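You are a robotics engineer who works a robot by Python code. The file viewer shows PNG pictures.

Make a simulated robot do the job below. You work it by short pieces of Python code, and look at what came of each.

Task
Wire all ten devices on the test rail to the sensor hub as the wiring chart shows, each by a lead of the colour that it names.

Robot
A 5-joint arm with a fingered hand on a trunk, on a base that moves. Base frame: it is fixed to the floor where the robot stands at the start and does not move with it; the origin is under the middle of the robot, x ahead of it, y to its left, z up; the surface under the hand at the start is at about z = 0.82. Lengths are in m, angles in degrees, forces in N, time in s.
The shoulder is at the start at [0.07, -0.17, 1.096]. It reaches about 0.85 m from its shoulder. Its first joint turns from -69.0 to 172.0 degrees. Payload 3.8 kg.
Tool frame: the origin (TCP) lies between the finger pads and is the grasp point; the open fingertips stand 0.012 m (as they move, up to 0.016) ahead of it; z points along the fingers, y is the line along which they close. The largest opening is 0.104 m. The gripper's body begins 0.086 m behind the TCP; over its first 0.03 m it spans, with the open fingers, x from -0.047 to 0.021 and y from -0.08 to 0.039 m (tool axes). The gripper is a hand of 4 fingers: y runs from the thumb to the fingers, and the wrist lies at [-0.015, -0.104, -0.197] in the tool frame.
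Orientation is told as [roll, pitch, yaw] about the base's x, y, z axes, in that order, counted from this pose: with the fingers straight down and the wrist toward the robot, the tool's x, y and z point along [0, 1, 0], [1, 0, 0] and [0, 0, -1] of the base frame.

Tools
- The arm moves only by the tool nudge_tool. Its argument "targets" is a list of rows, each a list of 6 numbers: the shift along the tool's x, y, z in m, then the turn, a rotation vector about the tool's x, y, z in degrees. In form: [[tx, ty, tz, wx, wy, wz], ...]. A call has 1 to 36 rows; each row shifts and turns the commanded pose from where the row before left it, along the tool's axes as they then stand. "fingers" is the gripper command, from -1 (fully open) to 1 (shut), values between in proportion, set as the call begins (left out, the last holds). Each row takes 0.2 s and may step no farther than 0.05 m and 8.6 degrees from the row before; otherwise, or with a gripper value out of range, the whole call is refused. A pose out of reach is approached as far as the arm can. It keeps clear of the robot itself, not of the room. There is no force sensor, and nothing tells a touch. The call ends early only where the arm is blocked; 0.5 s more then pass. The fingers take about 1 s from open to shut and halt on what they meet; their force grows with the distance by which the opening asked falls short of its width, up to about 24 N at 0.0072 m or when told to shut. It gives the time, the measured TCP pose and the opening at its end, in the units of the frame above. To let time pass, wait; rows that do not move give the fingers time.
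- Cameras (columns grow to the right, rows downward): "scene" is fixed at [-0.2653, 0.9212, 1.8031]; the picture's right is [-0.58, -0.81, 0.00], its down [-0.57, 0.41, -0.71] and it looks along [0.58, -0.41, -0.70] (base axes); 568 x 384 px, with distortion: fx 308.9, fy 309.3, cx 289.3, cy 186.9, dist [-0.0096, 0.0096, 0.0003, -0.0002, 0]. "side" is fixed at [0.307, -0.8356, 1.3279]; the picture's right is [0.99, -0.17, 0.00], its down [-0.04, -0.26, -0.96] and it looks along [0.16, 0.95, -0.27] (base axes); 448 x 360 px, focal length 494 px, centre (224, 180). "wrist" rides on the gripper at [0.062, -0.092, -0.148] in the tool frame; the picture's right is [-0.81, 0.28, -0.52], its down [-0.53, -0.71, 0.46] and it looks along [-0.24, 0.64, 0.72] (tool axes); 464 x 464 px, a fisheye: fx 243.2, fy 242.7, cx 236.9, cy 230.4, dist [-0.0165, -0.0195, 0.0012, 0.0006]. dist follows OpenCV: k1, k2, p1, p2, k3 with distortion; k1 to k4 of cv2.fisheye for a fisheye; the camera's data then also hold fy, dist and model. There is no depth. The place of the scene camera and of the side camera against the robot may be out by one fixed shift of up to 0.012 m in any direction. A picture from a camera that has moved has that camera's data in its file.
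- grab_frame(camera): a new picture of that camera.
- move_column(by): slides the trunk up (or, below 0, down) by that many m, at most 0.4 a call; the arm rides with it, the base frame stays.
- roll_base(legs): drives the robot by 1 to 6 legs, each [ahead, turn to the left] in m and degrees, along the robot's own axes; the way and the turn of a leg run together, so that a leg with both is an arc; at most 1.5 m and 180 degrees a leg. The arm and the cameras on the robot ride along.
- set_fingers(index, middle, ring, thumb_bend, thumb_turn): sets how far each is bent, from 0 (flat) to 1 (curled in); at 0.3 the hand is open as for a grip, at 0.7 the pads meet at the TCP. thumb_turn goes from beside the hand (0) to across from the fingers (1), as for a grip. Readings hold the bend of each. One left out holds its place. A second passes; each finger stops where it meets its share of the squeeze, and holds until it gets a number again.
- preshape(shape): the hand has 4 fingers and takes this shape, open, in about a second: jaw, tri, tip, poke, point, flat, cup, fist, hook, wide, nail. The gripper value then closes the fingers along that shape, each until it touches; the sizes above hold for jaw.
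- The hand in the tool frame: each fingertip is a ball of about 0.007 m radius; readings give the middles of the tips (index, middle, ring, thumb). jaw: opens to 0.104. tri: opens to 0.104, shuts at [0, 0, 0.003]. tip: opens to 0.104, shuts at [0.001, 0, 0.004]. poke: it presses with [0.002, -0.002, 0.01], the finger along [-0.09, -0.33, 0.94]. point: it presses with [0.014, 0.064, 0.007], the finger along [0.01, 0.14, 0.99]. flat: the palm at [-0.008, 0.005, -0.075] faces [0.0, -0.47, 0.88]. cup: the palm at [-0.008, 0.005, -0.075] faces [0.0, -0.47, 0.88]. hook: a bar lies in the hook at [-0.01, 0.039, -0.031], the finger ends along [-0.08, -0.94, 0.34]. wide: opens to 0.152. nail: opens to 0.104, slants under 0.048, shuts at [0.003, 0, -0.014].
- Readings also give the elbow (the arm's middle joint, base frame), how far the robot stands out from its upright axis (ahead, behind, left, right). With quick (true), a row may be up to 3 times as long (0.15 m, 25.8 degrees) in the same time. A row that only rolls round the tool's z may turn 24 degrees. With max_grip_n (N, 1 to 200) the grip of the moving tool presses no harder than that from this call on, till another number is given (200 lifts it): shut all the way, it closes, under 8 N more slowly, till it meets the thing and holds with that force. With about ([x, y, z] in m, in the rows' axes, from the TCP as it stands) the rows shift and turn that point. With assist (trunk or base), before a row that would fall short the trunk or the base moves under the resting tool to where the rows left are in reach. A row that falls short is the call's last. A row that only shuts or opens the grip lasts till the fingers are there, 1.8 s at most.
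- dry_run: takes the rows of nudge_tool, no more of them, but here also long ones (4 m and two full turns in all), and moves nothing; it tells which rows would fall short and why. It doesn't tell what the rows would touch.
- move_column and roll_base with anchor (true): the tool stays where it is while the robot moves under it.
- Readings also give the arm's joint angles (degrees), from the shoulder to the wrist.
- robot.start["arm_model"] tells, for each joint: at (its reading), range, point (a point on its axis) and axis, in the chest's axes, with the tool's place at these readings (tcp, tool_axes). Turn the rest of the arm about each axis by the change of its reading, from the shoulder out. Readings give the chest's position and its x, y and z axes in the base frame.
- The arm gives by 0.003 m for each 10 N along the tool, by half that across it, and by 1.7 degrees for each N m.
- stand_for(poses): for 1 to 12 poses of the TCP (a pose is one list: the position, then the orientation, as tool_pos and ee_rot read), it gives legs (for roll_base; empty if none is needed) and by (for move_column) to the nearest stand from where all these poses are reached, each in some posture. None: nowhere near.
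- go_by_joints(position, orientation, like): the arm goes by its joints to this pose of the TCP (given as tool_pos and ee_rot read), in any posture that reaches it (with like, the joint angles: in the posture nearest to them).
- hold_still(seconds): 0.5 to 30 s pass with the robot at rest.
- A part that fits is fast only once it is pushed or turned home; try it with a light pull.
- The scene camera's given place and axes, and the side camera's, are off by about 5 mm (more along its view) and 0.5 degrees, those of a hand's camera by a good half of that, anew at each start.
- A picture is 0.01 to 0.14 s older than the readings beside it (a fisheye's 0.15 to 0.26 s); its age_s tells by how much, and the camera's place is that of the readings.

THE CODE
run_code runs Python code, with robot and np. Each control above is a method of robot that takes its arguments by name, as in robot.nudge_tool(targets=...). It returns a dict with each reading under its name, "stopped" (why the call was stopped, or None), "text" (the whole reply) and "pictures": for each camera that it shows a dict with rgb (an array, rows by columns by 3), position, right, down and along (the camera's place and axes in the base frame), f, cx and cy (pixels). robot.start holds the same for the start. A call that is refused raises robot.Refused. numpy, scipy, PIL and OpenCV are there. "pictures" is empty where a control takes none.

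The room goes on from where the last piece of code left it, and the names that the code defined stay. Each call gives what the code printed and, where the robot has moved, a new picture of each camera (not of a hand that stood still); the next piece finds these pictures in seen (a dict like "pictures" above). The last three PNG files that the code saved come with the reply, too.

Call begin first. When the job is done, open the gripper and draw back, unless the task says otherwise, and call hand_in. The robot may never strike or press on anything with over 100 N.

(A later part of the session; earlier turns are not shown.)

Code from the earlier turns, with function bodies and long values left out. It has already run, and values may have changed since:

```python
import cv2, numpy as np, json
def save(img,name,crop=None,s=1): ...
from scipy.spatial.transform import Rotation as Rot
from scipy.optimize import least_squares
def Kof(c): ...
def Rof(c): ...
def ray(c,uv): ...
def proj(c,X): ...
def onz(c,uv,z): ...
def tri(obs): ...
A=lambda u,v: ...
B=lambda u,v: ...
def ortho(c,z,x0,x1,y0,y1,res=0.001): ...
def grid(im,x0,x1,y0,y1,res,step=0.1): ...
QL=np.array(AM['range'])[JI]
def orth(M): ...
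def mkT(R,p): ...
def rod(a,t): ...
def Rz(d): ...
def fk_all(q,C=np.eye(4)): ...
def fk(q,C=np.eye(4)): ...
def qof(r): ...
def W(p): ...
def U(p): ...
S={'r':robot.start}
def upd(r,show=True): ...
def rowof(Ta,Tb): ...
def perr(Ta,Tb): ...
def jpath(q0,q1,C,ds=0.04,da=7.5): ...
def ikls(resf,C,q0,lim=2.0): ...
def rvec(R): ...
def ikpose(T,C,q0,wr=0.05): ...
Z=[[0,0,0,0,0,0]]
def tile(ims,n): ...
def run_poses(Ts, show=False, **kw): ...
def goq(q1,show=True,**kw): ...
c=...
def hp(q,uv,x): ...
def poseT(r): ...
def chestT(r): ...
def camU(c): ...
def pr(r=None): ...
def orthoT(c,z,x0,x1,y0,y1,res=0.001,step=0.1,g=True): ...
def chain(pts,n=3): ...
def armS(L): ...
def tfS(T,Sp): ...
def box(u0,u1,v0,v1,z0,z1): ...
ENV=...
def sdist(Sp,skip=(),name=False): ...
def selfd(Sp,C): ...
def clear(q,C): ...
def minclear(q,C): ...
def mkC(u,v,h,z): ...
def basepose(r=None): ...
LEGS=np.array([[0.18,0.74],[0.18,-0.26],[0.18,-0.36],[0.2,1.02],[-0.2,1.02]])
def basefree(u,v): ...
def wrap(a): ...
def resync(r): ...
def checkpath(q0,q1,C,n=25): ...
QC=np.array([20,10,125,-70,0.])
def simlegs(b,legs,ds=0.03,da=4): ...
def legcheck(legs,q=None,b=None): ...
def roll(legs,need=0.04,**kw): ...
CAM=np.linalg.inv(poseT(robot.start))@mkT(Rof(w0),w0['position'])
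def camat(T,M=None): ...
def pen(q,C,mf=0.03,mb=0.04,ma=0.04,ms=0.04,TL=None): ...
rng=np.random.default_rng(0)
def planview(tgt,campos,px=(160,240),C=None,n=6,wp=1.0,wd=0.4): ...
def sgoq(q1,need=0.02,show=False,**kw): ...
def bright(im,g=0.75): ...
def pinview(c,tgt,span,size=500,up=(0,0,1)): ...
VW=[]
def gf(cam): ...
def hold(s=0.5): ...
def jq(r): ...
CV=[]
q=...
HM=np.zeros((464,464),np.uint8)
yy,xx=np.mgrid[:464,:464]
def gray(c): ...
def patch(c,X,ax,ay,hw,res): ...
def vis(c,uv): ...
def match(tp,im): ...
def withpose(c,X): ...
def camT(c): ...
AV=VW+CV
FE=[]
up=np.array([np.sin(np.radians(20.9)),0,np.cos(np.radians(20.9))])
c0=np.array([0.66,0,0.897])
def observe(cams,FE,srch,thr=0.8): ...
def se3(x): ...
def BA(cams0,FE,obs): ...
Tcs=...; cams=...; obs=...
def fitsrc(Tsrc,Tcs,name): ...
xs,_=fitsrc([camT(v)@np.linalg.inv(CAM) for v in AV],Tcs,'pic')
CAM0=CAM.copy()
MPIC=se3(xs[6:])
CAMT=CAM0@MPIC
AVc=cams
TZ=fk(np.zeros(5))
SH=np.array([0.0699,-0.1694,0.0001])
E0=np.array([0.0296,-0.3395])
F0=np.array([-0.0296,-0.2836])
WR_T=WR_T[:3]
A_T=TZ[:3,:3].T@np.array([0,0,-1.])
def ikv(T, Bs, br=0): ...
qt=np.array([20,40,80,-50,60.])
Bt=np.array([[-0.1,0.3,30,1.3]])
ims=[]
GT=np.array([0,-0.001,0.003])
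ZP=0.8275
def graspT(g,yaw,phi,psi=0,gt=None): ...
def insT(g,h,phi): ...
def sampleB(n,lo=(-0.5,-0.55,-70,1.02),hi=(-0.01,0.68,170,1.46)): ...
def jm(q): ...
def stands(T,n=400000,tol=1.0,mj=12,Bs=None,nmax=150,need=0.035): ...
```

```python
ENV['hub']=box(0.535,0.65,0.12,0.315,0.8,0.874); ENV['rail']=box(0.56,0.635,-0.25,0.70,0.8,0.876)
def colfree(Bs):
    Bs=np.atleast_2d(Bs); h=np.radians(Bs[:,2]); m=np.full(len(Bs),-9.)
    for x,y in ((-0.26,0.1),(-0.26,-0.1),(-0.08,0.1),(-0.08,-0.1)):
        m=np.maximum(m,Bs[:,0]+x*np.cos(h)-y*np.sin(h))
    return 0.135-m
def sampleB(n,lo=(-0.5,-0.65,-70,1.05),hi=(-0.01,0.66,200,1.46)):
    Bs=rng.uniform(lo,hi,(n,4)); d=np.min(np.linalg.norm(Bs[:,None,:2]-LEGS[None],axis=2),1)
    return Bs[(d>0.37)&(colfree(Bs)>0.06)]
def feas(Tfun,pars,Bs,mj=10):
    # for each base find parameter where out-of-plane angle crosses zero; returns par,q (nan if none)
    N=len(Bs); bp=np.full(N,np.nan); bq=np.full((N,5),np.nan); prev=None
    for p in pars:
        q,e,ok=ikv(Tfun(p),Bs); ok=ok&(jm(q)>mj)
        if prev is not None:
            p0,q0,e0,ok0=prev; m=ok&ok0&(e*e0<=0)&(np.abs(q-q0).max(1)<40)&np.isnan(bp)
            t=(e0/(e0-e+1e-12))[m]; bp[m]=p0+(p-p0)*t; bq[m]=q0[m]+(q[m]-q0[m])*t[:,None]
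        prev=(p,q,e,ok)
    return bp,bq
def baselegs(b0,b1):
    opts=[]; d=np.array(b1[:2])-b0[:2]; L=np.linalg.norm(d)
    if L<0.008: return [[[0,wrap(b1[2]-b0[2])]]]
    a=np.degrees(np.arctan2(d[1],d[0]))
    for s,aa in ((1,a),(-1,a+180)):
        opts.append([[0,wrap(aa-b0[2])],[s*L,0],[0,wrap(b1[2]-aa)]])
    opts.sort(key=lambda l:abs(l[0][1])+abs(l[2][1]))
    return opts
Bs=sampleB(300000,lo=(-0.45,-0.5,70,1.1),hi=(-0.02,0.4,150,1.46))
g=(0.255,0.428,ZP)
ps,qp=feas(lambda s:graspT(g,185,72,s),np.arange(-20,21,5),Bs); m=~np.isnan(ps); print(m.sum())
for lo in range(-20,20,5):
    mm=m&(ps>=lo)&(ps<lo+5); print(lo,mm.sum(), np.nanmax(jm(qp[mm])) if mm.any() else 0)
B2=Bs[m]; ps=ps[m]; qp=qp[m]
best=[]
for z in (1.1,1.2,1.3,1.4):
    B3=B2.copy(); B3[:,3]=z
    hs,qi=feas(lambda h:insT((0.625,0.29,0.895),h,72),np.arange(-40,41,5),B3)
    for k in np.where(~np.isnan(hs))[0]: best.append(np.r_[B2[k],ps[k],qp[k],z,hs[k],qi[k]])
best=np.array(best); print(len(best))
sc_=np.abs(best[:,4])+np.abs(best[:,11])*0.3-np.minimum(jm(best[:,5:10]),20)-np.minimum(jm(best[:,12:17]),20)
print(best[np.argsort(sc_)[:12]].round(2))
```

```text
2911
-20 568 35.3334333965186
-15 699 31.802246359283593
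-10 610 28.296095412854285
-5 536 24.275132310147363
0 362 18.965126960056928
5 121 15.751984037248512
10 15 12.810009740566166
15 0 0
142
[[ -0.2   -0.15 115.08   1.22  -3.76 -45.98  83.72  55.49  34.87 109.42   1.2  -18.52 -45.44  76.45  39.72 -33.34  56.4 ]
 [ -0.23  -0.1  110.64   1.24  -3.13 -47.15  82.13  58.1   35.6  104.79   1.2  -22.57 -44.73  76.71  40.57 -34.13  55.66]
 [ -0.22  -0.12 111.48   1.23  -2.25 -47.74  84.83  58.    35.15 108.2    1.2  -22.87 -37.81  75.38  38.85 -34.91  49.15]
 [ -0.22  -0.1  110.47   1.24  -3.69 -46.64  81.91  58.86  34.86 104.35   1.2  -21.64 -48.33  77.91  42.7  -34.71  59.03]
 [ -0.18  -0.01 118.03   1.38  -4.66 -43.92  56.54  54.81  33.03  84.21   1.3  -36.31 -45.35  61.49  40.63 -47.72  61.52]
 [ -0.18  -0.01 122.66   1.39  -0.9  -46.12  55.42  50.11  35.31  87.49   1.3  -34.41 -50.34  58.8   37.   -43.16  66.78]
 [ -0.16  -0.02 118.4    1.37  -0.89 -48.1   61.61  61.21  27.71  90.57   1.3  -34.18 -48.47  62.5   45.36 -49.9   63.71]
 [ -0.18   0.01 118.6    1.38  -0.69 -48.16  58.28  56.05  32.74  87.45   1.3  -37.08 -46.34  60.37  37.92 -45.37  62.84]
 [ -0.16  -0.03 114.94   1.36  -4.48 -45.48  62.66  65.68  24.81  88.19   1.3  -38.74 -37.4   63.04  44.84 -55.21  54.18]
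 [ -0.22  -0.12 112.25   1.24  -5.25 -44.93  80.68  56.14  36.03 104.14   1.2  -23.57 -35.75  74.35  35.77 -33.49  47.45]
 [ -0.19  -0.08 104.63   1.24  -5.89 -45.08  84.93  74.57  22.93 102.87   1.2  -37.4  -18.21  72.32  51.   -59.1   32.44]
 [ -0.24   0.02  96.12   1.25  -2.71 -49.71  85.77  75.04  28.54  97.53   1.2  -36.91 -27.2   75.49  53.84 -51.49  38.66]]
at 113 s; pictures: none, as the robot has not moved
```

```python
def column(z):
    dz=z-basepose()[3]
    if abs(dz)<0.002: return
    q=qof(S['r']); b=basepose()
    assert minclear(q,mkC(*b[:3],z))>min(0.02,minclear(q,S['C'])-0.002),'column clearance'
    while abs(dz)>1e-6:
        s=float(np.clip(dz,-0.39,0.39)); r=robot.move_column(by=s); dz-=s
    resync(r)
    if r['stopped']: print('COLUMN',r['text'][:300])
def drive(b1,need=0.04,chk=None):
    b0=basepose()
    for legs in baselegs(b0,b1):
        legs=[l for l in legs if abs(l[0])>0.002 or abs(l[1])>0.3]
        if not legs: return
        c,f,e=legcheck(legs); p=simlegs(b0,legs)
        if c>need and f>-0.005 and colfree(p).min()>0.04 and (chk is None or chk(p)): return roll(legs,need)
        print('reject',np.round(legs,2).tolist(),c,f,colfree(p).min())
    raise RuntimeError('no base path')
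def travel(Bs,b0):
    return np.linalg.norm(Bs[:,:2]-b0[:2],axis=1)*20+np.abs(wrap(Bs[:,2]-b0[2]))*0.05+np.abs(Bs[:,3]-b0[3])*5
def pickstand(g,yaw,phi,psi=0,wt=1.0,n=300000,Bs=None,show=5,gfun=None,dpsi=6):
    gfun=gfun or graspT
    Bs=sampleB(n) if Bs is None else Bs; g=np.array(g,float)
    ps,q=feas(lambda s:gfun(g,yaw,phi,s),psi+np.array([-dpsi,0,dpsi]),Bs); m=~np.isnan(ps); Bs,ps,q=Bs[m],ps[m],q[m]
    p2,q2=feas(lambda s:gfun(g+[0,0,0.07],yaw,phi,s),psi+np.arange(-20,21,10),Bs,mj=5); m=~np.isnan(p2); Bs,ps,q,q2=Bs[m],ps[m],q[m],q2[m]
    s=np.abs(ps-psi)-np.minimum(jm(q),22)-0.5*np.minimum(jm(q2),15)+wt*travel(Bs,basepose()); out=[]
    for k in np.argsort(s)[:80]:
        c=clear(q[k],mkC(*Bs[k]))
        if c['a'][0]>0.045 and c['s']>0.04: out.append(np.r_[Bs[k],ps[k],q[k],s[k],c['a'][0],c['b'][0]])
        if len(out)>=show: break
    out=np.array(out); print(out.round(2)); return out
def solve_pick(g,yaw,phi,C=None,q0=None,gt=None,wphi=1.0,wyaw=1.0,psi=0,wpsi=0.003):
    C=S['C'] if C is None else C; gt=GT if gt is None else gt
    Tt=graspT(g,yaw,phi,psi,gt); Rd=Rz(yaw)
    if q0 is None:
        b=basepose(); q0=ikv(Tt,b[None])[0][0]
    def res(T,q):
        e=np.degrees(Rd.T@rvec(T[:3,:3]@Tt[:3,:3].T))
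        return np.r_[(T[:3,:3]@gt+T[:3,3]-g)*1000,e*[wpsi,wphi*0.3,wyaw*0.3]]
    q,c=ikls(res,C,q0); T=fk(q,C)
    return q,T,np.degrees(Rd.T@rvec(T[:3,:3]@Tt[:3,:3].T)),c
o=pickstand((0.255,0.428,ZP),185,72)
sgoq(QC); column(max(o[0][3],1.33)); drive(o[0][:3]); 
q,T,e,c=solve_pick(np.array([0.255,0.428,ZP]),185,72,C=mkC(*basepose()[:3],o[0][3])); print(q,e,c)
```

```text
[]
Traceback (most recent call last):
  File "code19", line 44, in <module>
    sgoq(QC); column(max(o[0][3],1.33)); drive(o[0][:3]);
                         ~^^^
IndexError: index 0 is out of bounds for axis 0 with size 0
at 116 s; pictures: scene, wrist, side
```

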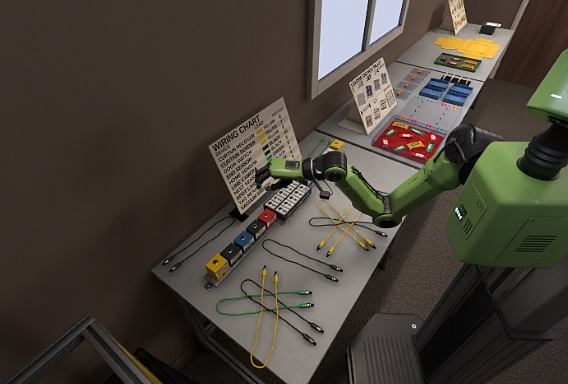

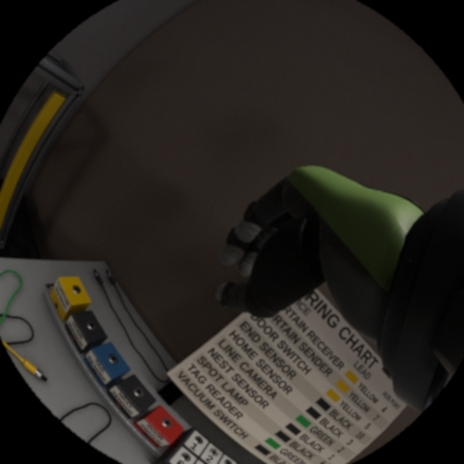

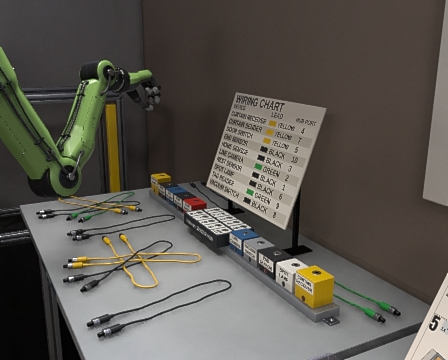

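```python
def pickstand(g,yaw,phi,psi=0,wt=1.0,n=400000,Bs=None,show=5,gfun=None,dpsi=6,zmax=1.41):
    gfun=gfun or graspT
    Bs=sampleB(n,hi=(-0.01,0.66,200,zmax)) if Bs is None else Bs; g=np.array(g,float)
    ps,q=feas(lambda s:gfun(g,yaw,phi,s),psi+np.linspace(-dpsi,dpsi,5),Bs,mj=8); m=~np.isnan(ps); Bs,ps,q=Bs[m],ps[m],q[m]
    s=np.abs(ps-psi)-np.minimum(jm(q),22)+wt*travel(Bs,basepose()); out=[]
    for k in np.argsort(s)[:200]:
        c=clear(q[k],mkC(*Bs[k]))
        if c['a'][0]>0.045 and c['s']>0.04: out.append(np.r_[Bs[k],ps[k],q[k],s[k],c['a'][0],c['b'][0]])
        if len(out)>=show: break
    out=np.array(out); print(out.round(2)); return out
o=pickstand((0.255,0.428,ZP),185,72)
column(max(o[0][3]+0.06,1.33)); drive(o[0][:3]); 
q,T,e,c=solve_pick(np.array([0.255,0.428,ZP]),185,72,C=mkC(*basepose()[:3],o[0][3]),q0=o[0][5:10]); print(q,e,c)
```

```text
[[ -0.2    0.04 121.27   1.41  -2.85 -43.99  50.5   42.8   42.64  80.95  -9.15   0.14   0.07]
 [ -0.17  -0.02 124.7    1.39   0.16 -46.59  55.89  49.54  34.73  89.81  -8.1    0.15   0.07]
 [ -0.22   0.07 118.25   1.39  -0.86 -47.99  53.22  45.83  43.1   82.08  -7.76   0.14   0.07]
 [ -0.21  -0.02 122.02   1.37  -2.43 -44.85  57.65  43.68  41.73  88.79  -7.71   0.14   0.07]
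 [ -0.18  -0.03 121.62   1.37  -2.03 -45.49  58.18  50.49  35.43  89.15  -7.42   0.14   0.07]]
legs [[0.0, 36.789], [-0.268, 0.0], [0.0, 50.125]] clear 0.083 free 0.101 end [ -0.1975   0.0386 121.2691]
t 124.3 stop None tcp [-0.3293  0.6653  1.2831] open 0.0152 q [ 19.7   9.9 125.2 -69.9  -0.3] chest [-0.1964  0.0396  1.4657] hd 121.61
[-44.8519  50.7097  43.605   41.8999  81.6839] [-1.984   0.0003 -0.0002] 1.7719125748047027e-05
at 124 s; pictures: scene, wrist, side
```

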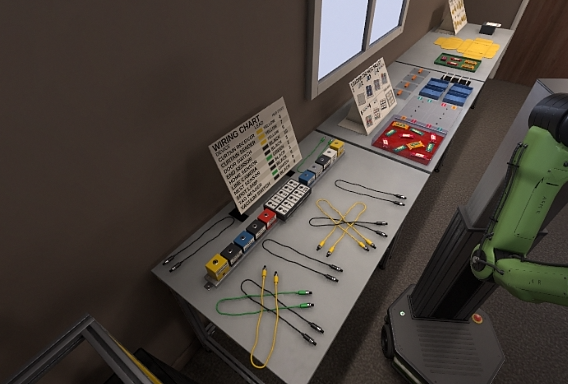

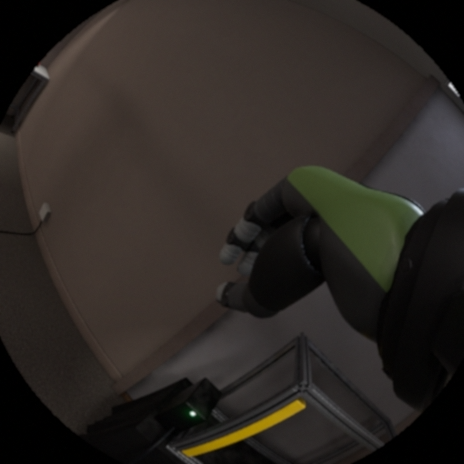

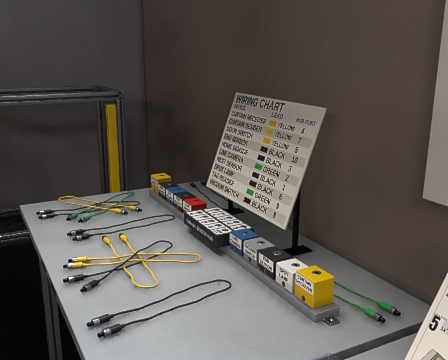

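```python
PSEG=[(0.0,0.0100,0.0044,0.0044),(0.0100,0.0210,0.0072,0.0072),(0.0210,0.0430,0.0073,0.0073),(0.0430,0.055,0.0042,0.0028)]
def frame(d):
    d=np.array(d,float); d/=np.linalg.norm(d); a=np.cross(d,[0,0,1] if abs(d[2])<0.9 else [1,0,0]); a/=np.linalg.norm(a); return d,a,np.cross(d,a)
ANG=np.linspace(0,2*np.pi,24,endpoint=False)
def plugpolys(c,tip,d):
    d,a,b=frame(d); ring=np.outer(np.cos(ANG),a)+np.outer(np.sin(ANG),b); out=[]
    for s0,s1,r0,r1 in PSEG:
        pts=np.vstack([tip-d*s0+ring*r0,tip-d*s1+ring*r1]); out.append(proj(c,pts))
    order=[0,1,2,3] if (c['position']-(tip-d*0.02))@d<0 else [3,2,1,0]
    return out,order
def hull(p): return cv2.convexHull(p.astype(np.float32)).reshape(-1,2)
def zoom(c,ctr,hw=45,s=6,g=0.7):
    x0,y0=int(round(ctr[0]))-hw,int(round(ctr[1]))-hw
    M=np.array([[1/s,0,x0+0.5/s-0.5],[0,1/s,y0+0.5/s-0.5]])
    im=cv2.warpAffine(c['rgb'],M,(2*hw*s,2*hw*s),flags=cv2.INTER_CUBIC|cv2.WARP_INVERSE_MAP)
    return bright(im,g),(lambda uv:(np.array(uv)-[x0,y0]+0.5)*s-0.5),(lambda p:(np.array(p)+0.5)/s-0.5+[x0,y0])
def poly(im,p,col,closed=True): cv2.polylines(im,[np.round(np.array(p)*16).astype(np.int32)],closed,col,1,cv2.LINE_AA,4)
def drawplug(im,f,c,tip,d,col=(0,255,255)):
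    for p in plugpolys(c,np.array(tip),d)[0]: poly(im,f(hull(p)),col)
def masks(c,tip,d,x0,y0,w,h,blur,ss=4):
    ps,order=plugpolys(c,tip,d); lab=[None]*4; cov=np.zeros((h*ss,w*ss),np.float32)
    for k in order[::-1]:
        m=np.zeros((h*ss,w*ss),np.uint8)
        cv2.fillConvexPoly(m,np.round(((hull(ps[k])-[x0,y0]+0.5)*ss-0.5)*16).astype(np.int32),255,cv2.LINE_AA,4)
        m=m.astype(np.float32)/255; lab[k]=m*(1-cov); cov=cov+lab[k]
    return [cv2.GaussianBlur(cv2.resize(m,(w,h),interpolation=cv2.INTER_AREA),(0,0),blur) for m in lab]
def plugres(c,tip,d,box_,wgt,blur=0.9,extra=0):
    x0,y0,w,h=box_; ms=masks(c,tip,d,x0,y0,w,h,np.hypot(blur,extra)); cov=sum(ms)
    I=c['rgb'][y0:y0+h,x0:x0+w].astype(np.float32)
    if extra: I=cv2.GaussianBlur(I,(0,0),extra)
    Y,X=np.mgrid[:h,:w]/30.; bg=1-cov; sh=cv2.GaussianBlur(cov,(0,0),3.5)*bg
    A_=np.stack(ms+[bg,bg*X,bg*Y,sh],-1).reshape(-1,8)*wgt.reshape(-1,1); b=I.reshape(-1,3)*wgt.reshape(-1,1)
    co=np.linalg.lstsq(A_,b,rcond=None)[0]; return (b-A_@co).ravel()
def plugbox(c,tip,d,pad,excl=None):
    ps,_=plugpolys(c,tip,d); a=np.vstack(ps); H_,W_=c['rgb'].shape[:2]
    x0,y0=np.maximum(np.floor(a.min(0)).astype(int)-pad,0); x1,y1=np.minimum(np.ceil(a.max(0)).astype(int)+pad,[W_,H_]); bx=(int(x0),int(y0),int(x1-x0),int(y1-y0))
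    ms=masks(c,tip,d,*bx,0.5); cov=(sum(ms[:3])>0.3).astype(np.uint8)
    wg=cv2.dilate(cov,cv2.getStructuringElement(cv2.MORPH_ELLIPSE,(2*pad+1,2*pad+1))).astype(np.float32)
    wg*=1-0.75*ms[1]
    if excl is not None: wg*=1-excl[y0:y1,x0:x1]
    return bx,wg
def fitplug(cs,par,x0,step,excl=None,stages=((10,2.5),(7,1.0),(5,0))):
    x=np.array(x0,float); step=np.array(step,float)
    for pad,ex in stages:
        bw=[plugbox(c,*par(x),pad,excl if c.get('name')=='wrist' else None) for c in cs]
        f=lambda x:np.concatenate([plugres(c,*par(x),b,w,extra=ex) for c,(b,w) in zip(cs,bw)])
        r=f(x); lam=1e-3
        for it in range(14):
            J=np.stack([(f(x+np.eye(len(x))[k]*step[k])-f(x-np.eye(len(x))[k]*step[k]))/2 for k in range(len(x))],1)
            H_=J.T@J; dx=-np.linalg.solve(H_+lam*np.diag(np.diag(H_))+1e-9*np.eye(len(x)),J.T@r); dx=np.clip(dx,-6,6)
            okk=False
            for a in (2,1,0.4):
                r2=f(x+a*dx*step)
                if r2@r2<r@r: x=x+a*dx*step; r=r2; okk=True; break
            if not okk or np.abs(dx).max()<0.05: break
    return x,np.sqrt((r**2).mean())
def dirv(yaw,pit=0): return np.array([np.cos(np.radians(yaw))*np.cos(np.radians(pit)),np.sin(np.radians(yaw))*np.cos(np.radians(pit)),np.sin(np.radians(pit))])
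SG=0.030
def fusedT(c):
    # pose of the tool in the frame of the tool readings, from reading and command
    A_,B_=c['T'],c['Tc']; e=perr(A_,B_)
    k=0.5 if np.abs(e[:3]).max()<3 and np.abs(e[3:]).max()<0.6 else 0
    return mkT(Rot.from_rotvec(np.radians(e[3:])*k).as_matrix()@A_[:3,:3],A_[:3,3]+e[:3]*k/1000)
def wcam(c): return withpose(c,camT(c)@MPIC)
ZF=o[0][3]
robot.nudge_tool(targets=Z,fingers=0.4)
sgoq(q,show=True); hold(); c=gf('wrist'); c1=wcam(c)
print('pic-tool',perr(c['T']@CAMT,camT(c1)))
g0=np.array([0.255,0.428,ZP]); par=lambda x:(np.array([x[0],x[1],ZP])+dirv(x[2])*SG,dirv(x[2]))
x,e=fitplug([c1],par,[0.255,0.428,185],[0.0004,0.0004,1.5],HM); print(x,e)
im,f,fi=zoom(c1,proj(c1,g0),70,6); im2=im.copy(); drawplug(im2,f,c1,*par(x)); save(tile([im,im2],2),'a.png')
```

```text
t 131.9 stop None tcp [0.2572 0.4292 0.8872] open 0.0315 q [-44.6  50.6  43.   42.5  81.5] chest [-0.1963  0.0398  1.4653] hd 121.58
  err [ 1.6611  0.2756 -1.7434  0.2074  0.1908 -0.0525]
pic-tool [-0.0907 -0.0326 -0.0277  0.0575  0.0921 -0.0526]
[  0.2497   0.4248 162.7803] 12.615339691132199
at 132 s; pictures: scene, wrist, side, a.png
```

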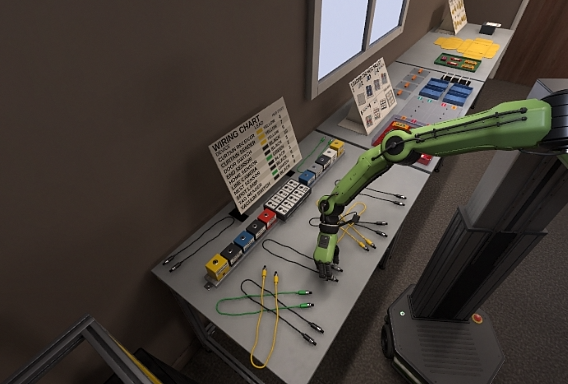

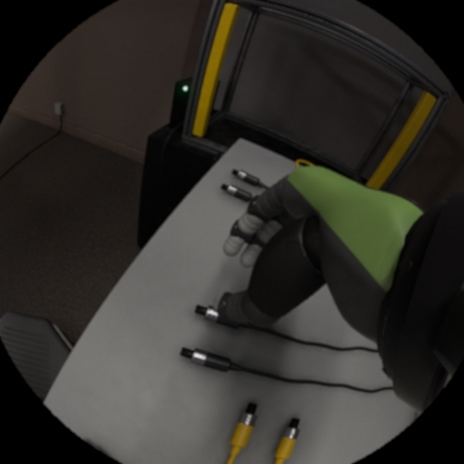

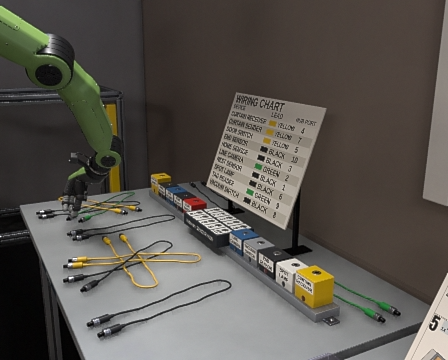

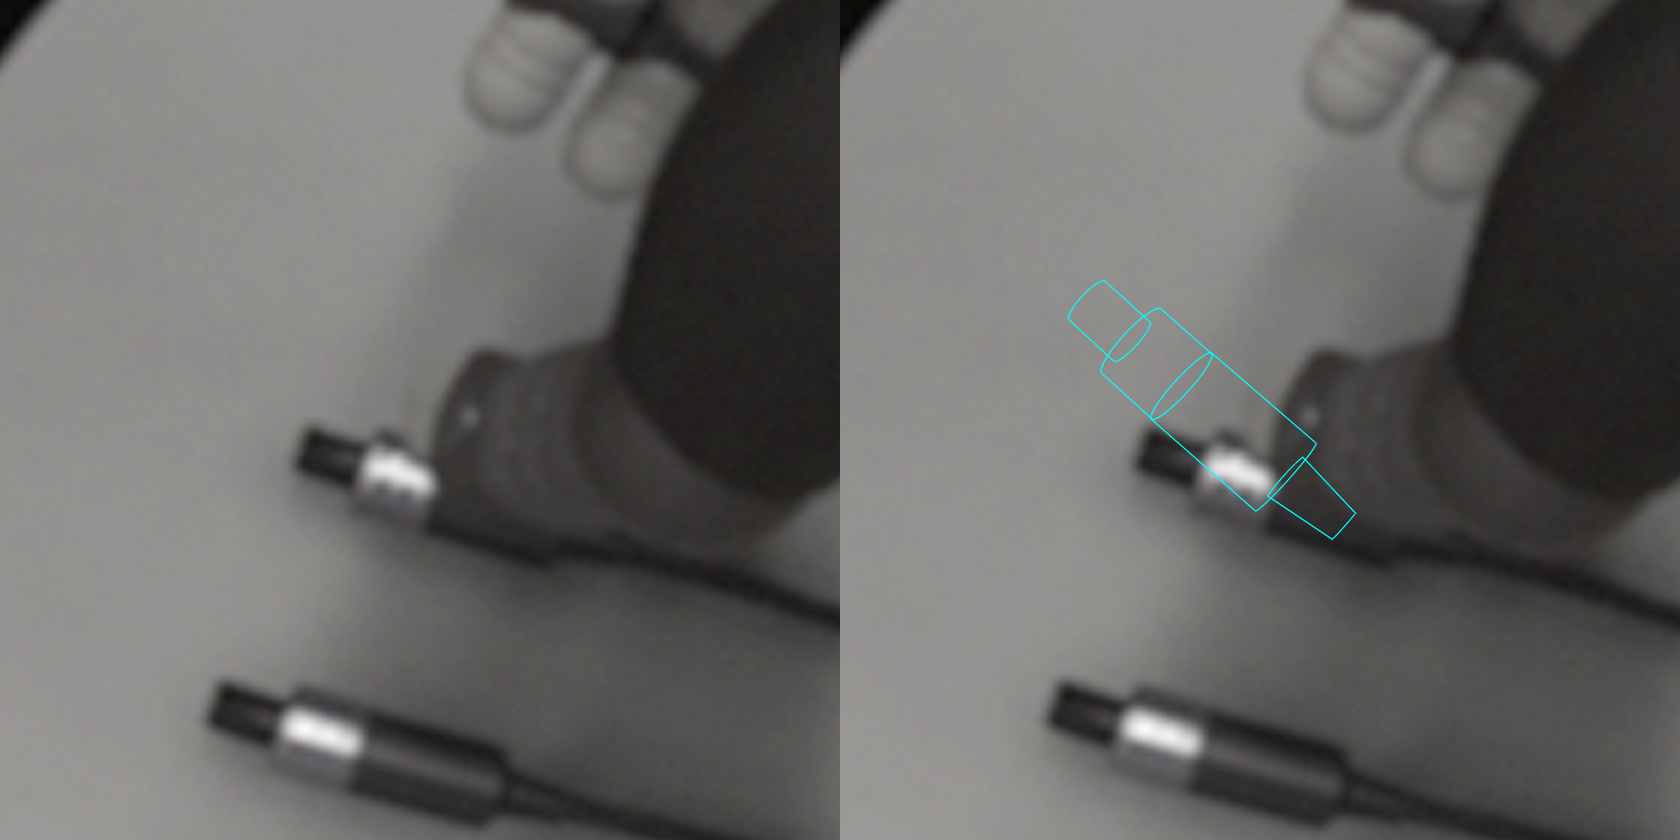

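```python
def clickplug(c,a,b,z=ZP):
    A_=onz(c,a,z); B_=onz(c,b,z); d=A_-B_; yaw=np.degrees(np.arctan2(d[1],d[0])); g=A_-dirv(yaw)*SG; return np.array([g[0],g[1],yaw])
xa=clickplug(c1,fi((305,448)),fi((600,552))); xb=clickplug(c1,fi((215,700)),fi((590,812))); print(xa,xb)
def hoverpick(g,yaw,phi,**kw):
    q,T,e,cst=solve_pick(np.array(g),yaw,phi,q0=qof(S['r']),**kw); print('q',q.round(1),'e',e.round(1),'cost %.2f'%cst,'clr %.3f'%minclear(q,S['C'])); return q
VS=[]
for gg,yw in (((0.315,0.43,0.8875),175),((0.32,0.385,0.875),175)):
    sgoq(hoverpick(gg,yw,72)); hold(); VS.append(gf('wrist'))
    print('pic-tool',perr(VS[-1]['T']@CAMT,camT(wcam(VS[-1]))),'cmd-tool',perr(VS[-1]['T'],VS[-1]['Tc']))
cs=[wcam(v) for v in VS]
par4=lambda x:(np.array([x[0],x[1],x[3]])+dirv(x[2])*SG,dirv(x[2]))
ims=[]
for x0 in (xa,xb):
    for c in cs: print(fitplug([c],par,x0,[0.0004,0.0004,1.5],HM))
    x,e=fitplug(cs+([c1] if x0 is xb else []),par4,np.r_[x0,ZP],[0.0004,0.0004,1.5,0.0004],HM); print('joint',x,e)
    for c in cs:
        im,f,_=zoom(c,proj(c,par4(x)[0]-0.025*dirv(x[2])),45,7); drawplug(im,f,c,*par4(x)); ims.append(im)
save(tile(ims,2),'a.png')
```

```text
[   0.2704    0.418  -174.0722] [   0.2757    0.3757 -172.4041]
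q [-31.4  46.8  16.9  54.1  81.5] e [-7.2  1.3 -0.8] cost 0.10 clr 0.058
pic-tool [-1.0137 -0.1716 -0.683   0.0567  0.1127  0.0728] cmd-tool [-1.4225 -0.2847  0.4989 -0.1668  0.307   0.2811]
q [-34.6  44.7  16.9  54.5  80.8] e [-3.9  2.  -1.2] cost 0.23 clr 0.047
pic-tool [ 0.2233  0.171  -2.2968  0.0373  0.0645 -0.0968] cmd-tool [-1.0776  0.5624 -1.5188 -0.3032  0.0149  0.2677]
(array([   0.2681,    0.4187, -172.4917]), np.float64(9.250374947952817))
(array([   0.27  ,    0.4189, -173.0273]), np.float64(8.453406712540135))
joint [   0.2685    0.4191 -172.6538    0.8268] 10.143024211168424
(array([   0.2741,    0.3754, -172.1676]), np.float64(9.025933855780137))
(array([   0.2759,    0.3757, -172.782 ]), np.float64(8.506687020676553))
joint [   0.2753    0.3751 -171.8552    0.8289] 9.412197227625619
at 135 s; pictures: scene, wrist, side, a.png
```

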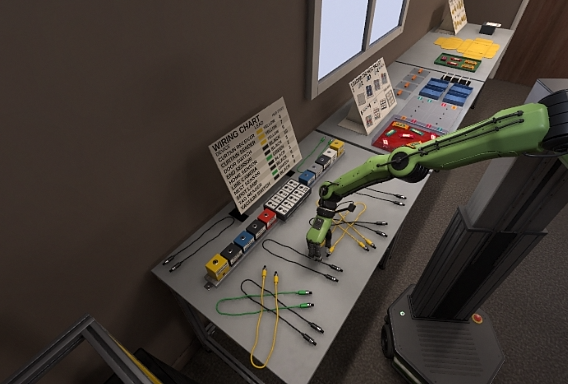

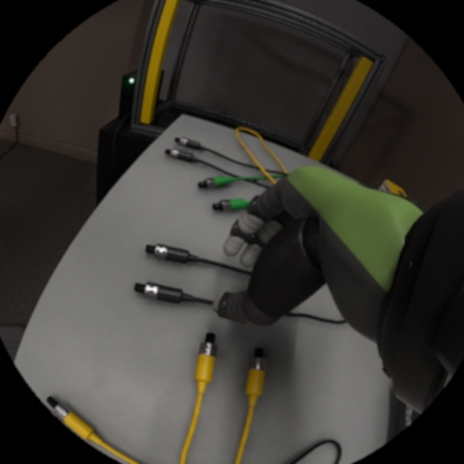

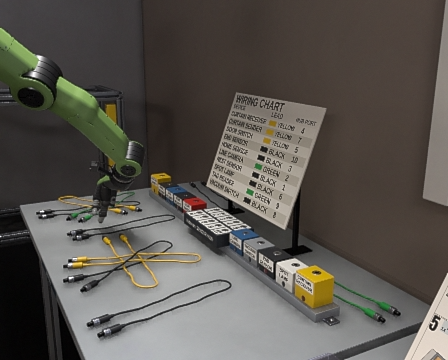

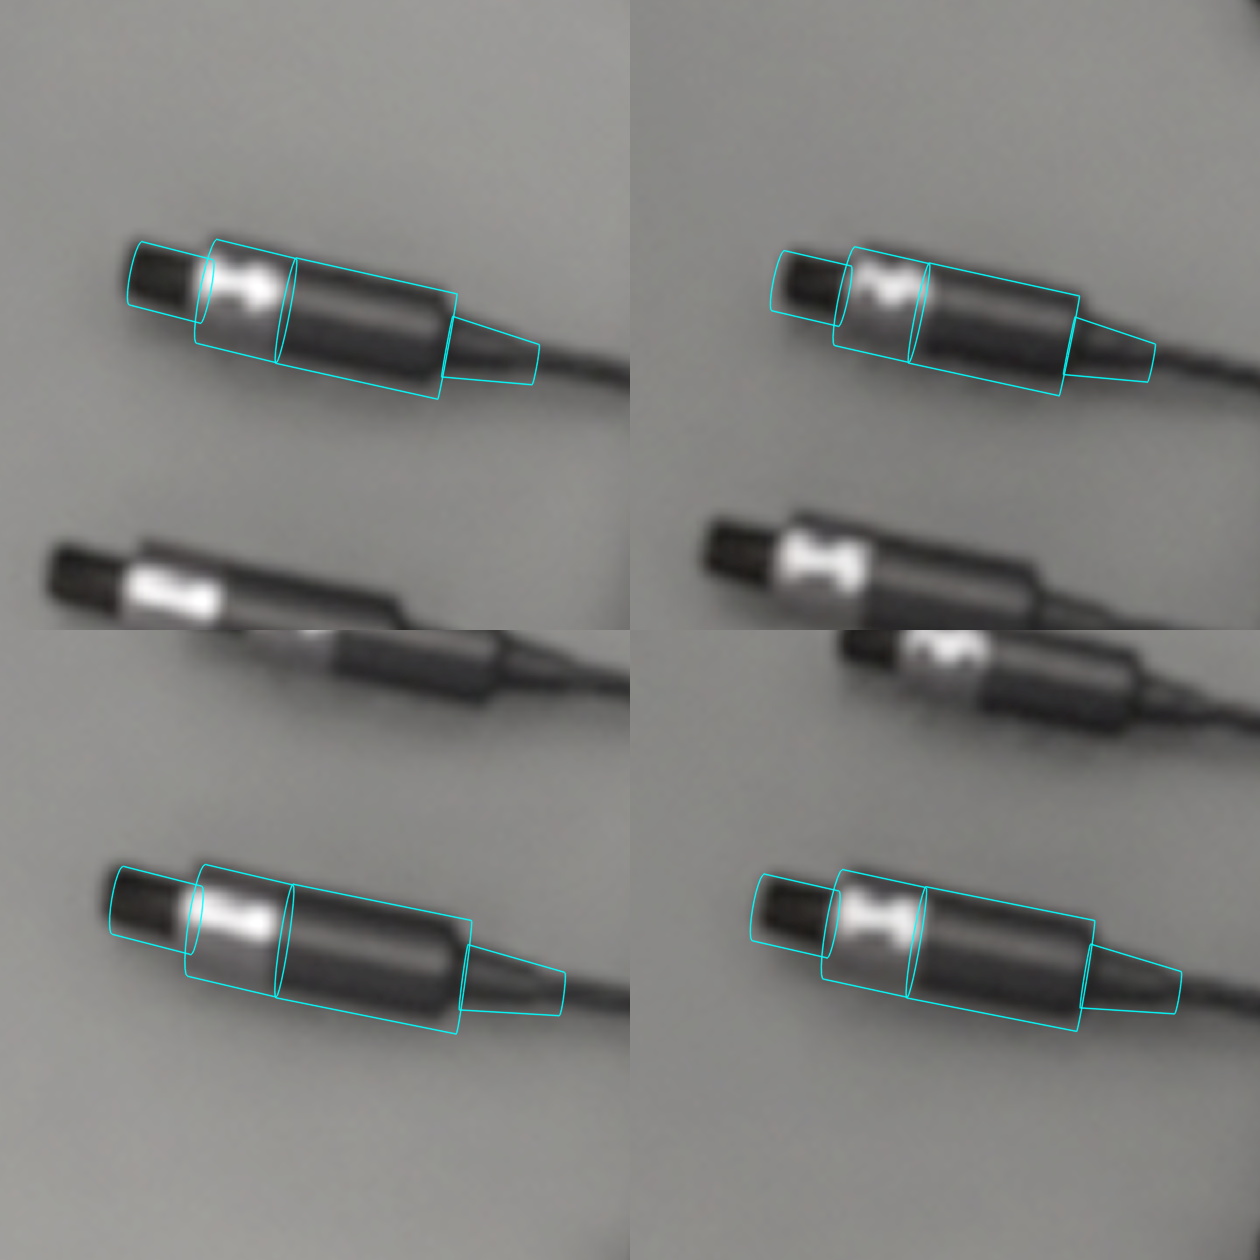

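```python
PSEG[2]=(0.0210,0.0425,0.0072,0.0072); PSEG[3]=(0.0425,0.055,0.004,0.0026)
def avgT(Ts,ws):
    ws=np.array(ws,float)/sum(ws); T0_=Ts[0]; e=sum(w*perr(T0_,T) for w,T in zip(ws,Ts))
    return mkT(Rot.from_rotvec(np.radians(e[3:])).as_matrix()@T0_[:3,:3],T0_[:3,3]+e[:3]/1000)
def look(sync=True,wait=0.5):
    if wait: hold(wait)
    c=gf('wrist'); Tp=camT(c)@MPIC@np.linalg.inv(CAMT); e=perr(c['T'],c['Tc'])
    okc=np.abs(e[:3]).max()<3.5 and np.abs(e[3:]).max()<0.8
    Tf=avgT([c['T'],Tp,c['Tc']],[1,1,1.5 if okc else 0])
    if not okc: print('  cmd-tool off',e)
    if sync: S['Tc']=Tf.copy()
    c=withpose(c,Tf@CAMT); c['Tf']=Tf; return c
def column(z,chk=True):
    dz=z-S['C'][2,3]
    if abs(dz)<0.0005: return
    q=qof(S['r']); b=basepose()
    if chk: assert minclear(q,mkC(*b[:3],z))>min(0.02,minclear(q,S['C'])-0.002),'column clearance'
    d=dz
    while abs(d)>1e-6:
        s=float(np.clip(d,-0.39,0.39)); r=robot.move_column(by=s); d-=s
    upd(r,False); S['C']=S['C'].copy(); S['C'][2,3]+=dz; S['Tc']=S['Tc'].copy(); S['Tc'][2,3]+=dz
    S['C']=avgT([S['C'],chestT(r)],[1,1])
    if r['stopped']: print('COLUMN',r['text'][:300]); resync(r)
def fingers(f,**kw):
    r=upd(robot.nudge_tool(targets=Z,fingers=f,**kw),False); print('open',r['opening'],'tips',r['fingertips'][:2],r['fingertips'][3]); return r
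PHI=78; GT=np.array([0,-0.001,0.006])
g=np.array([0.275,0.3753,ZP]); yaw=187.7
fingers(0.48)
sgoq(hoverpick(g+[0,0,0.06],yaw,PHI))
column(S['C'][2,3]-0.04,False)
c=look()
x,e=fitplug([c],par,[g[0],g[1],yaw],[0.0004,0.0004,1.5],None,stages=((4,0),)); print(x,e)
im,f,fi=zoom(c,proj(c,g),60,6); im2=im.copy(); drawplug(im2,f,c,*par([g[0],g[1],yaw])); save(tile([im,im2],2),'a.png'); pr()
```

```text
open 0.0234 tips [[0.0087, 0.0179, 0.0029], [-0.0084, 0.0175, 0.0027]] [0.0008, -0.0147, 0.0023]
q [-27.7  41.4   4.   76.8  62.7] e [-16.8  -3.3   2.5] cost 0.79 clr 0.058
[  0.2748   0.3764 192.4151] 9.884249528125318
t 138.8 stop None tcp [0.2791 0.3739 0.8537] open 0.0245 q [-27.3  41.4   3.1  77.2  62.5] chest [-0.1978  0.04    1.4251] hd 121.58
at 139 s; pictures: scene, wrist, side, a.png
```

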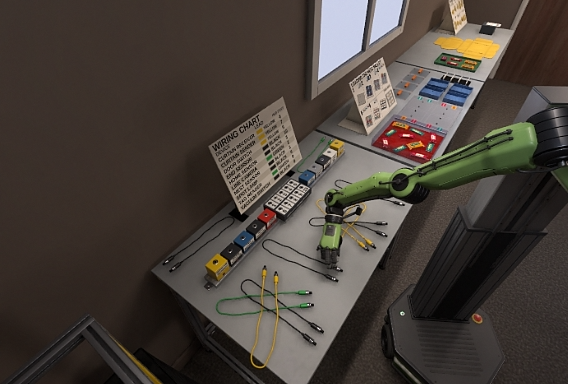

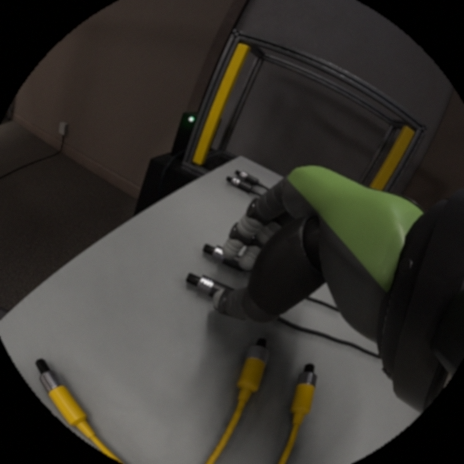

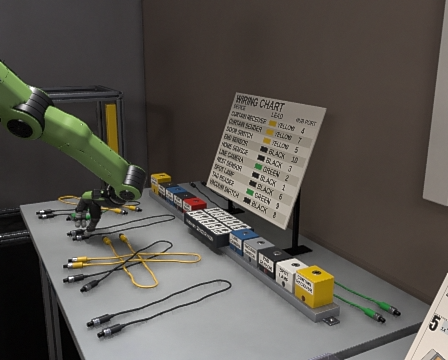

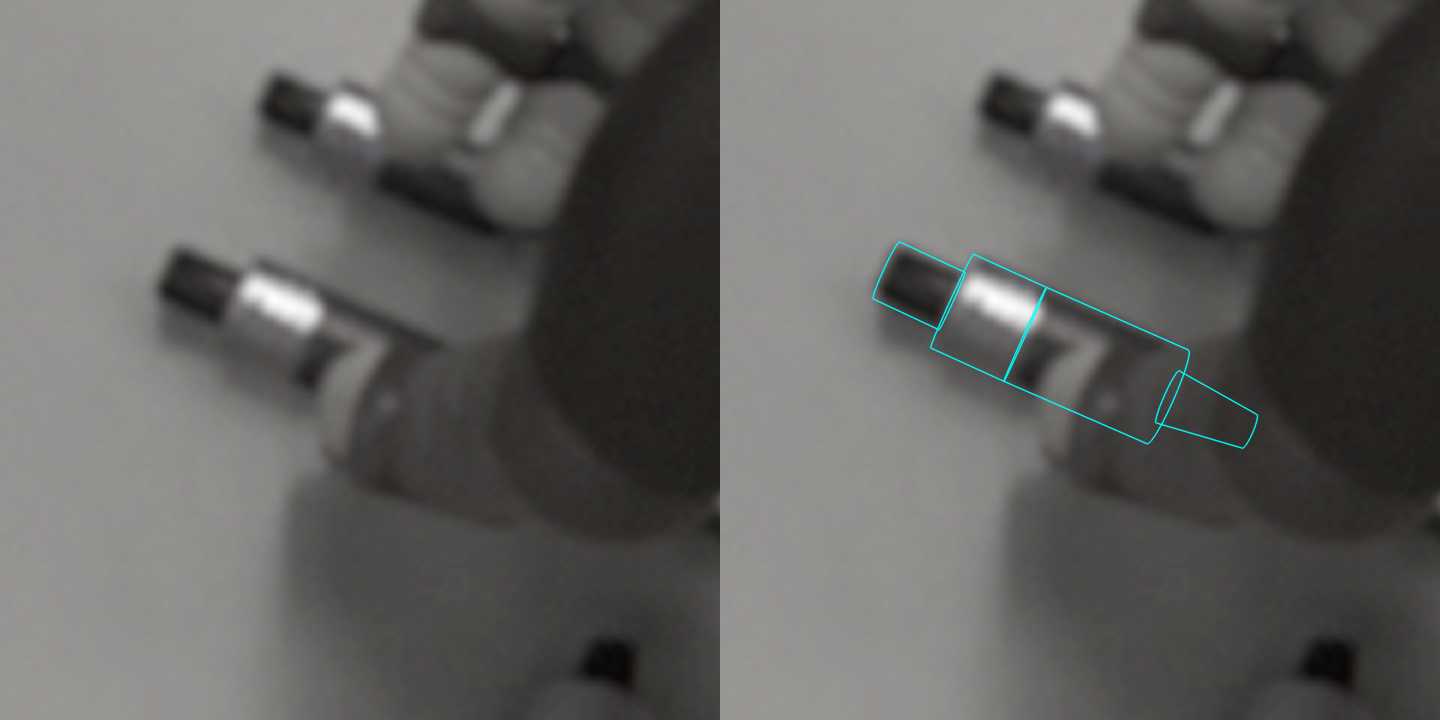

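```python
def jm(q):
    m=np.minimum(q-QL[:,0],QL[:,1]-q); m[...,2]=np.minimum(m[...,2],(q[...,2]-20)*0.7); return m.min(-1)
def nearB(n=150000,dt=30,dl=0.2,zr=(1.05,1.42)):
    b=basepose(); t1=rng.uniform(-dt,dt,n); L=rng.uniform(-dl,dl,n); t2=rng.uniform(-dt,dt,n); h=np.radians(b[2]+t1)
    Bs=np.c_[b[0]+L*np.cos(h),b[1]+L*np.sin(h),b[2]+t1+t2,rng.uniform(*zr,n)]
    d=np.min(np.linalg.norm(Bs[:,None,:2]-LEGS[None],axis=2),1)
    return Bs[(d>0.37)&(colfree(Bs)>0.06)&(Bs[:,0]<-0.01)]
column(1.47)
o=pickstand(g,yaw,PHI,Bs=nearB(),dpsi=3)
o2=pickstand(g,yaw,PHI,dpsi=3)
```

```text
[[ -0.17  -0.04 123.13   1.42  -0.28 -46.65  52.41  49.92  32.09  79.36 -17.07   0.15   0.08]
 [ -0.18  -0.01 121.05   1.41  -0.11 -47.68  52.23  49.08  34.63  77.69 -16.91   0.16   0.08]
 [ -0.16  -0.03 121.22   1.42  -1.87 -45.5   52.06  51.8   31.08  77.16 -16.75   0.15   0.08]
 [ -0.17  -0.02 120.12   1.42  -1.47 -46.46  52.2   51.46  32.47  76.62 -16.51   0.15   0.08]
 [ -0.19   0.03 118.46   1.42  -0.07 -48.74  51.3   50.12  35.59  74.83 -16.51   0.16   0.08]]
[[ -0.22   0.03 118.3    1.41  -1.5  -47.19  51.75  43.98  41.39  74.83 -14.32   0.15   0.08]
 [ -0.17  -0.03 117.15   1.4   -2.23 -47.32  57.15  57.82  28.51  79.22 -14.27   0.15   0.08]
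 [ -0.16  -0.07 120.42   1.38  -0.22 -48.75  60.19  57.94  26.75  85.19 -14.2    0.15   0.08]
 [ -0.16  -0.08 121.29   1.38   0.17 -49.01  60.87  58.71  25.53  86.63 -13.76   0.16   0.08]
 [ -0.17  -0.1  127.29   1.38   0.08 -46.59  57.08  44.32  35.24  87.27 -13.36   0.16   0.08]]
at 140 s; pictures: scene, wrist, side
```

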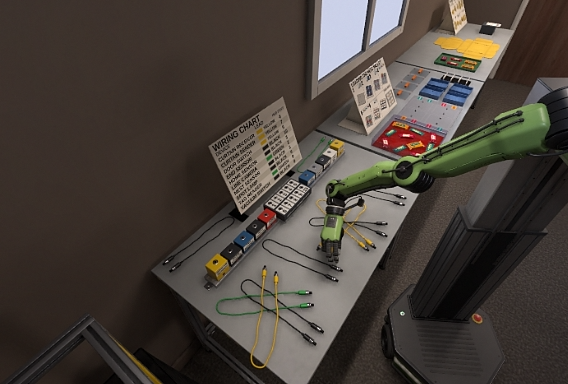

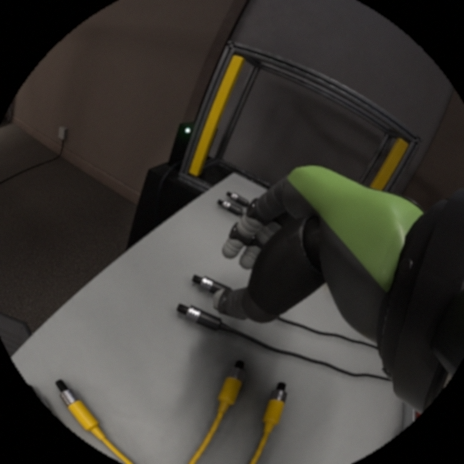

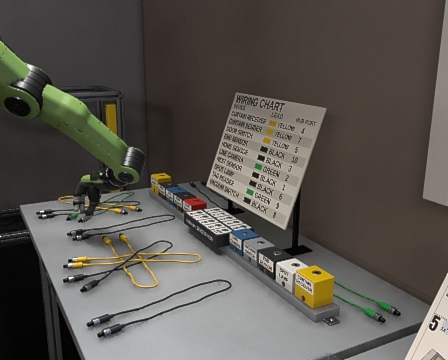

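```python
def bestz(g,yaw,phi,psi=0,gfun=None,zmax=1.44):
    b=basepose(); zs=np.arange(1.05,zmax,0.002); Bs=np.tile(b,(len(zs),1)); Bs[:,3]=zs
    ps,q=feas(lambda s:(gfun or graspT)(np.array(g),yaw,phi,s),psi+np.linspace(-12,12,13),Bs,mj=4)
    s=np.abs(ps-psi)-0.5*np.minimum(jm(q),15); k=np.nanargmin(s); print('z %.3f psi %.1f'%(zs[k],ps[k]),q[k].round(0)); return zs[k],q[k]
def Cz(z):
    C=S['C'].copy(); C[2,3]=z; return C
drive(o[0][:3],need=0.03)
zf,q0=bestz(g,yaw,PHI)
q,T,e,cst=solve_pick(g,yaw,PHI,C=Cz(zf),q0=q0); print(q,e,cst)
sgoq(q); column(zf+0.022,False); c=look()
x,e=fitplug([c],par,[g[0],g[1],yaw],[0.0004,0.0004,1.5],None,stages=((4,0),)); print(x,e)
im,f,fi=zoom(c,proj(c,g),60,6); im2=im.copy(); drawplug(im2,f,c,*par([g[0],g[1],yaw])); save(tile([im,im2],2),'a.png'); pr()
```

```text
legs [[0.0, -10.18], [-0.082, 0.0], [0.0, 11.733]] clear 0.064 free 0.043 end [ -0.1664  -0.0359 123.1312]
t 142.6 stop None tcp [0.2984 0.3111 0.8984] open 0.0246 q [-27.3  41.4   3.2  77.1  62.5] chest [-0.165  -0.0388  1.4714] hd 123.29
z 1.414 psi 0.2 [-47.  53.  51.  31.  80.]
[-47.2877  53.0061  50.8065  31.3216  80.2075] [ 0.1682 -0.      0.    ] 1.2732693692827158e-07
[  0.2749   0.377  192.8429] 9.263507281191504
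t 145.3 stop None tcp [0.2762 0.3758 0.8541] open 0.0246 q [-47.3  52.9  50.6  31.5  79.9] chest [-0.1656 -0.0371  1.4358] hd 123.26
at 145 s; pictures: scene, wrist, side, a.png
```

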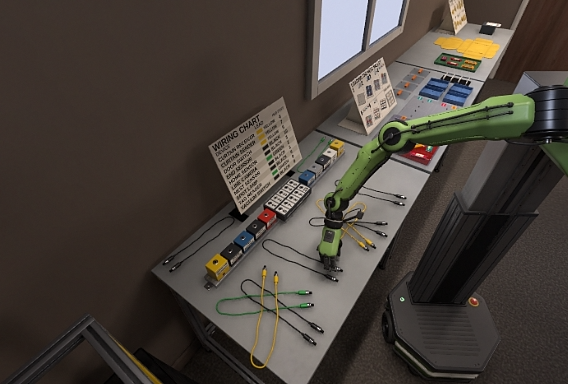

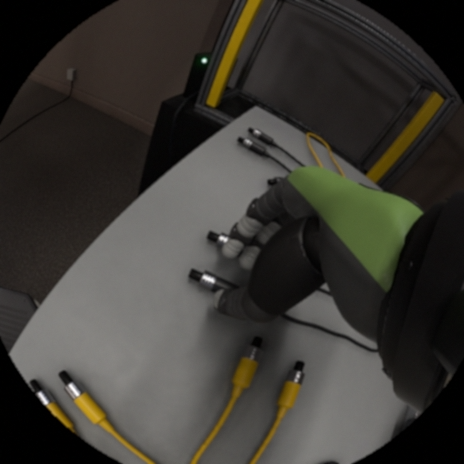

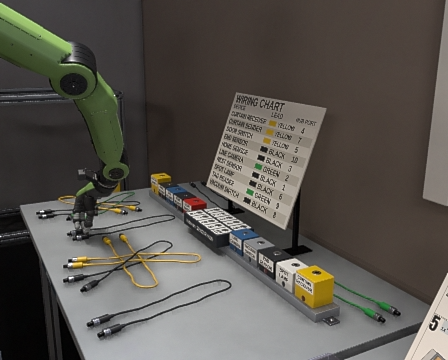

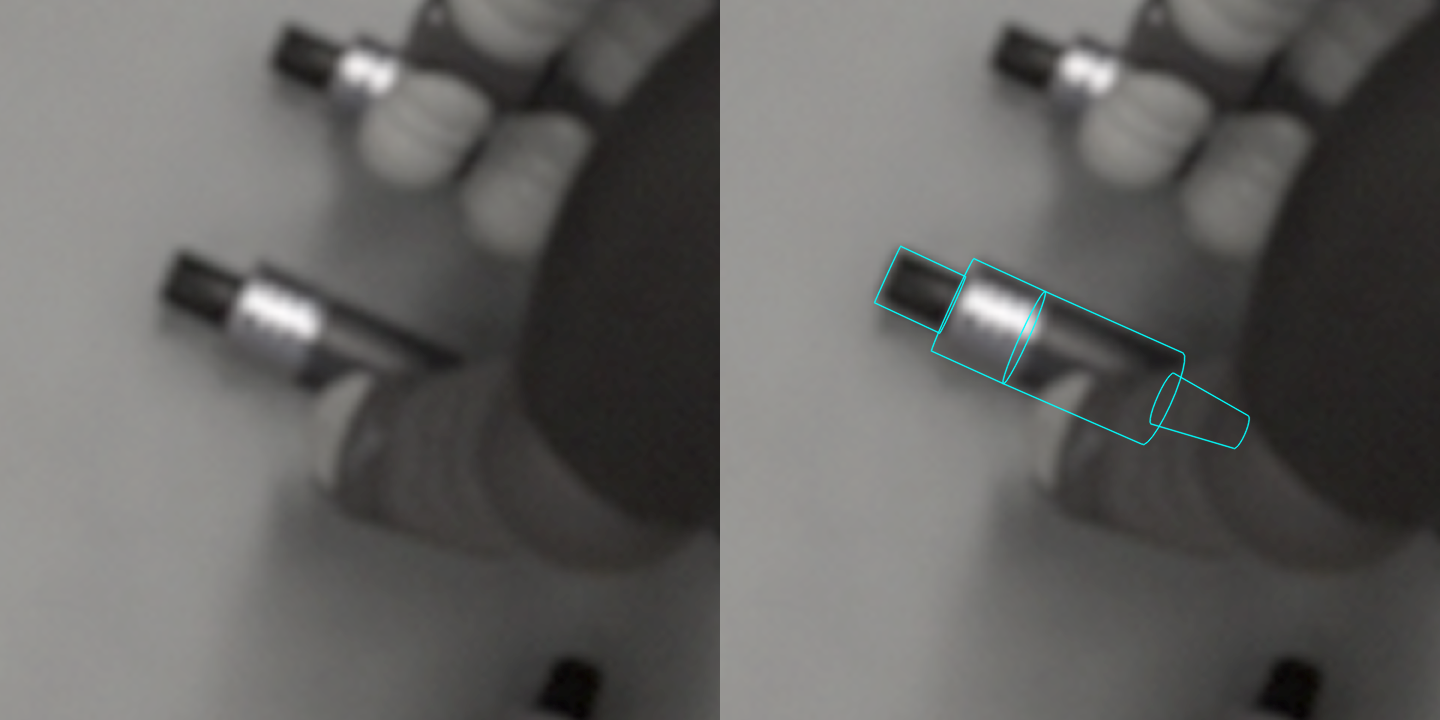

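```python
def vz(c,ctr=None,hw=45,s=7,pl=None,g=0.7):
    im,f,fi=zoom(c,(225,272) if ctr is None else ctr,hw,s,g)
    if pl is not None: drawplug(im,f,c,*pl)
    return im
ims=[]
column(zf+0.004,False); pr(); column(zf,False); c=look(False); pr(); print(perr(S['Tc'],c['T']),S['r']['fingertips']); ims.append(vz(c,pl=par([g[0],g[1],yaw])))
fingers(1.0); c=look(False); print(S['r']['opening'],S['r']['fingertips'],perr(S['Tc'],c['T'])); ims.append(vz(c))
column(zf+0.03,False); c=look(); print(S['r']['opening'],S['r']['fingertips']); ims.append(vz(c))
hold(3); c=look(); print(S['r']['opening'],S['r']['fingertips']); ims.append(vz(c))
save(tile(ims,2),'a.png')
```

```text
t 146.0 stop None tcp [0.2774 0.3766 0.8354] open 0.0246 q [-47.4  53.   50.6  31.6  80. ] chest [-0.1652 -0.0376  1.4176] hd 123.26
t 147.2 stop None tcp [0.2764 0.3767 0.835 ] open 0.0247 q [-47.3  53.   50.5  31.7  79.9] chest [-0.1661 -0.0375  1.4147] hd 123.26
[ 0.5969  0.5308  2.0408  0.0758 -0.1698  0.1811] [[0.0092, 0.0219, 0.004], [-0.0074, 0.0204, 0.0029], [-0.0246, -0.0066, -0.0552], [-0.0005, -0.0209, 0.0029]]
open 0.009 tips [[0.0083, 0.0095, 0.0042], [-0.0089, 0.0123, 0.0031]] [-0.0001, -0.0134, 0.0025]
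0.0074 [[0.0082, 0.0109, 0.0041], [-0.0089, 0.0123, 0.0031], [-0.0252, -0.0073, -0.0609], [-0.0006, -0.0102, 0.0031]] [-0.1955  0.0595  1.2408 -0.1633  0.1001  0.1803]
0.0072 [[0.0067, 0.012, 0.0038], [-0.0089, 0.0123, 0.0031], [-0.0254, -0.004, -0.0648], [-0.0006, -0.0102, 0.0031]]
0.0 [[0.0087, 0.0011, 0.0044], [-0.0091, 0.0053, 0.004], [-0.0249, -0.0075, -0.0563], [-0.001, -0.0048, 0.0027]]
at 154 s; pictures: scene, wrist, side, a.png
```

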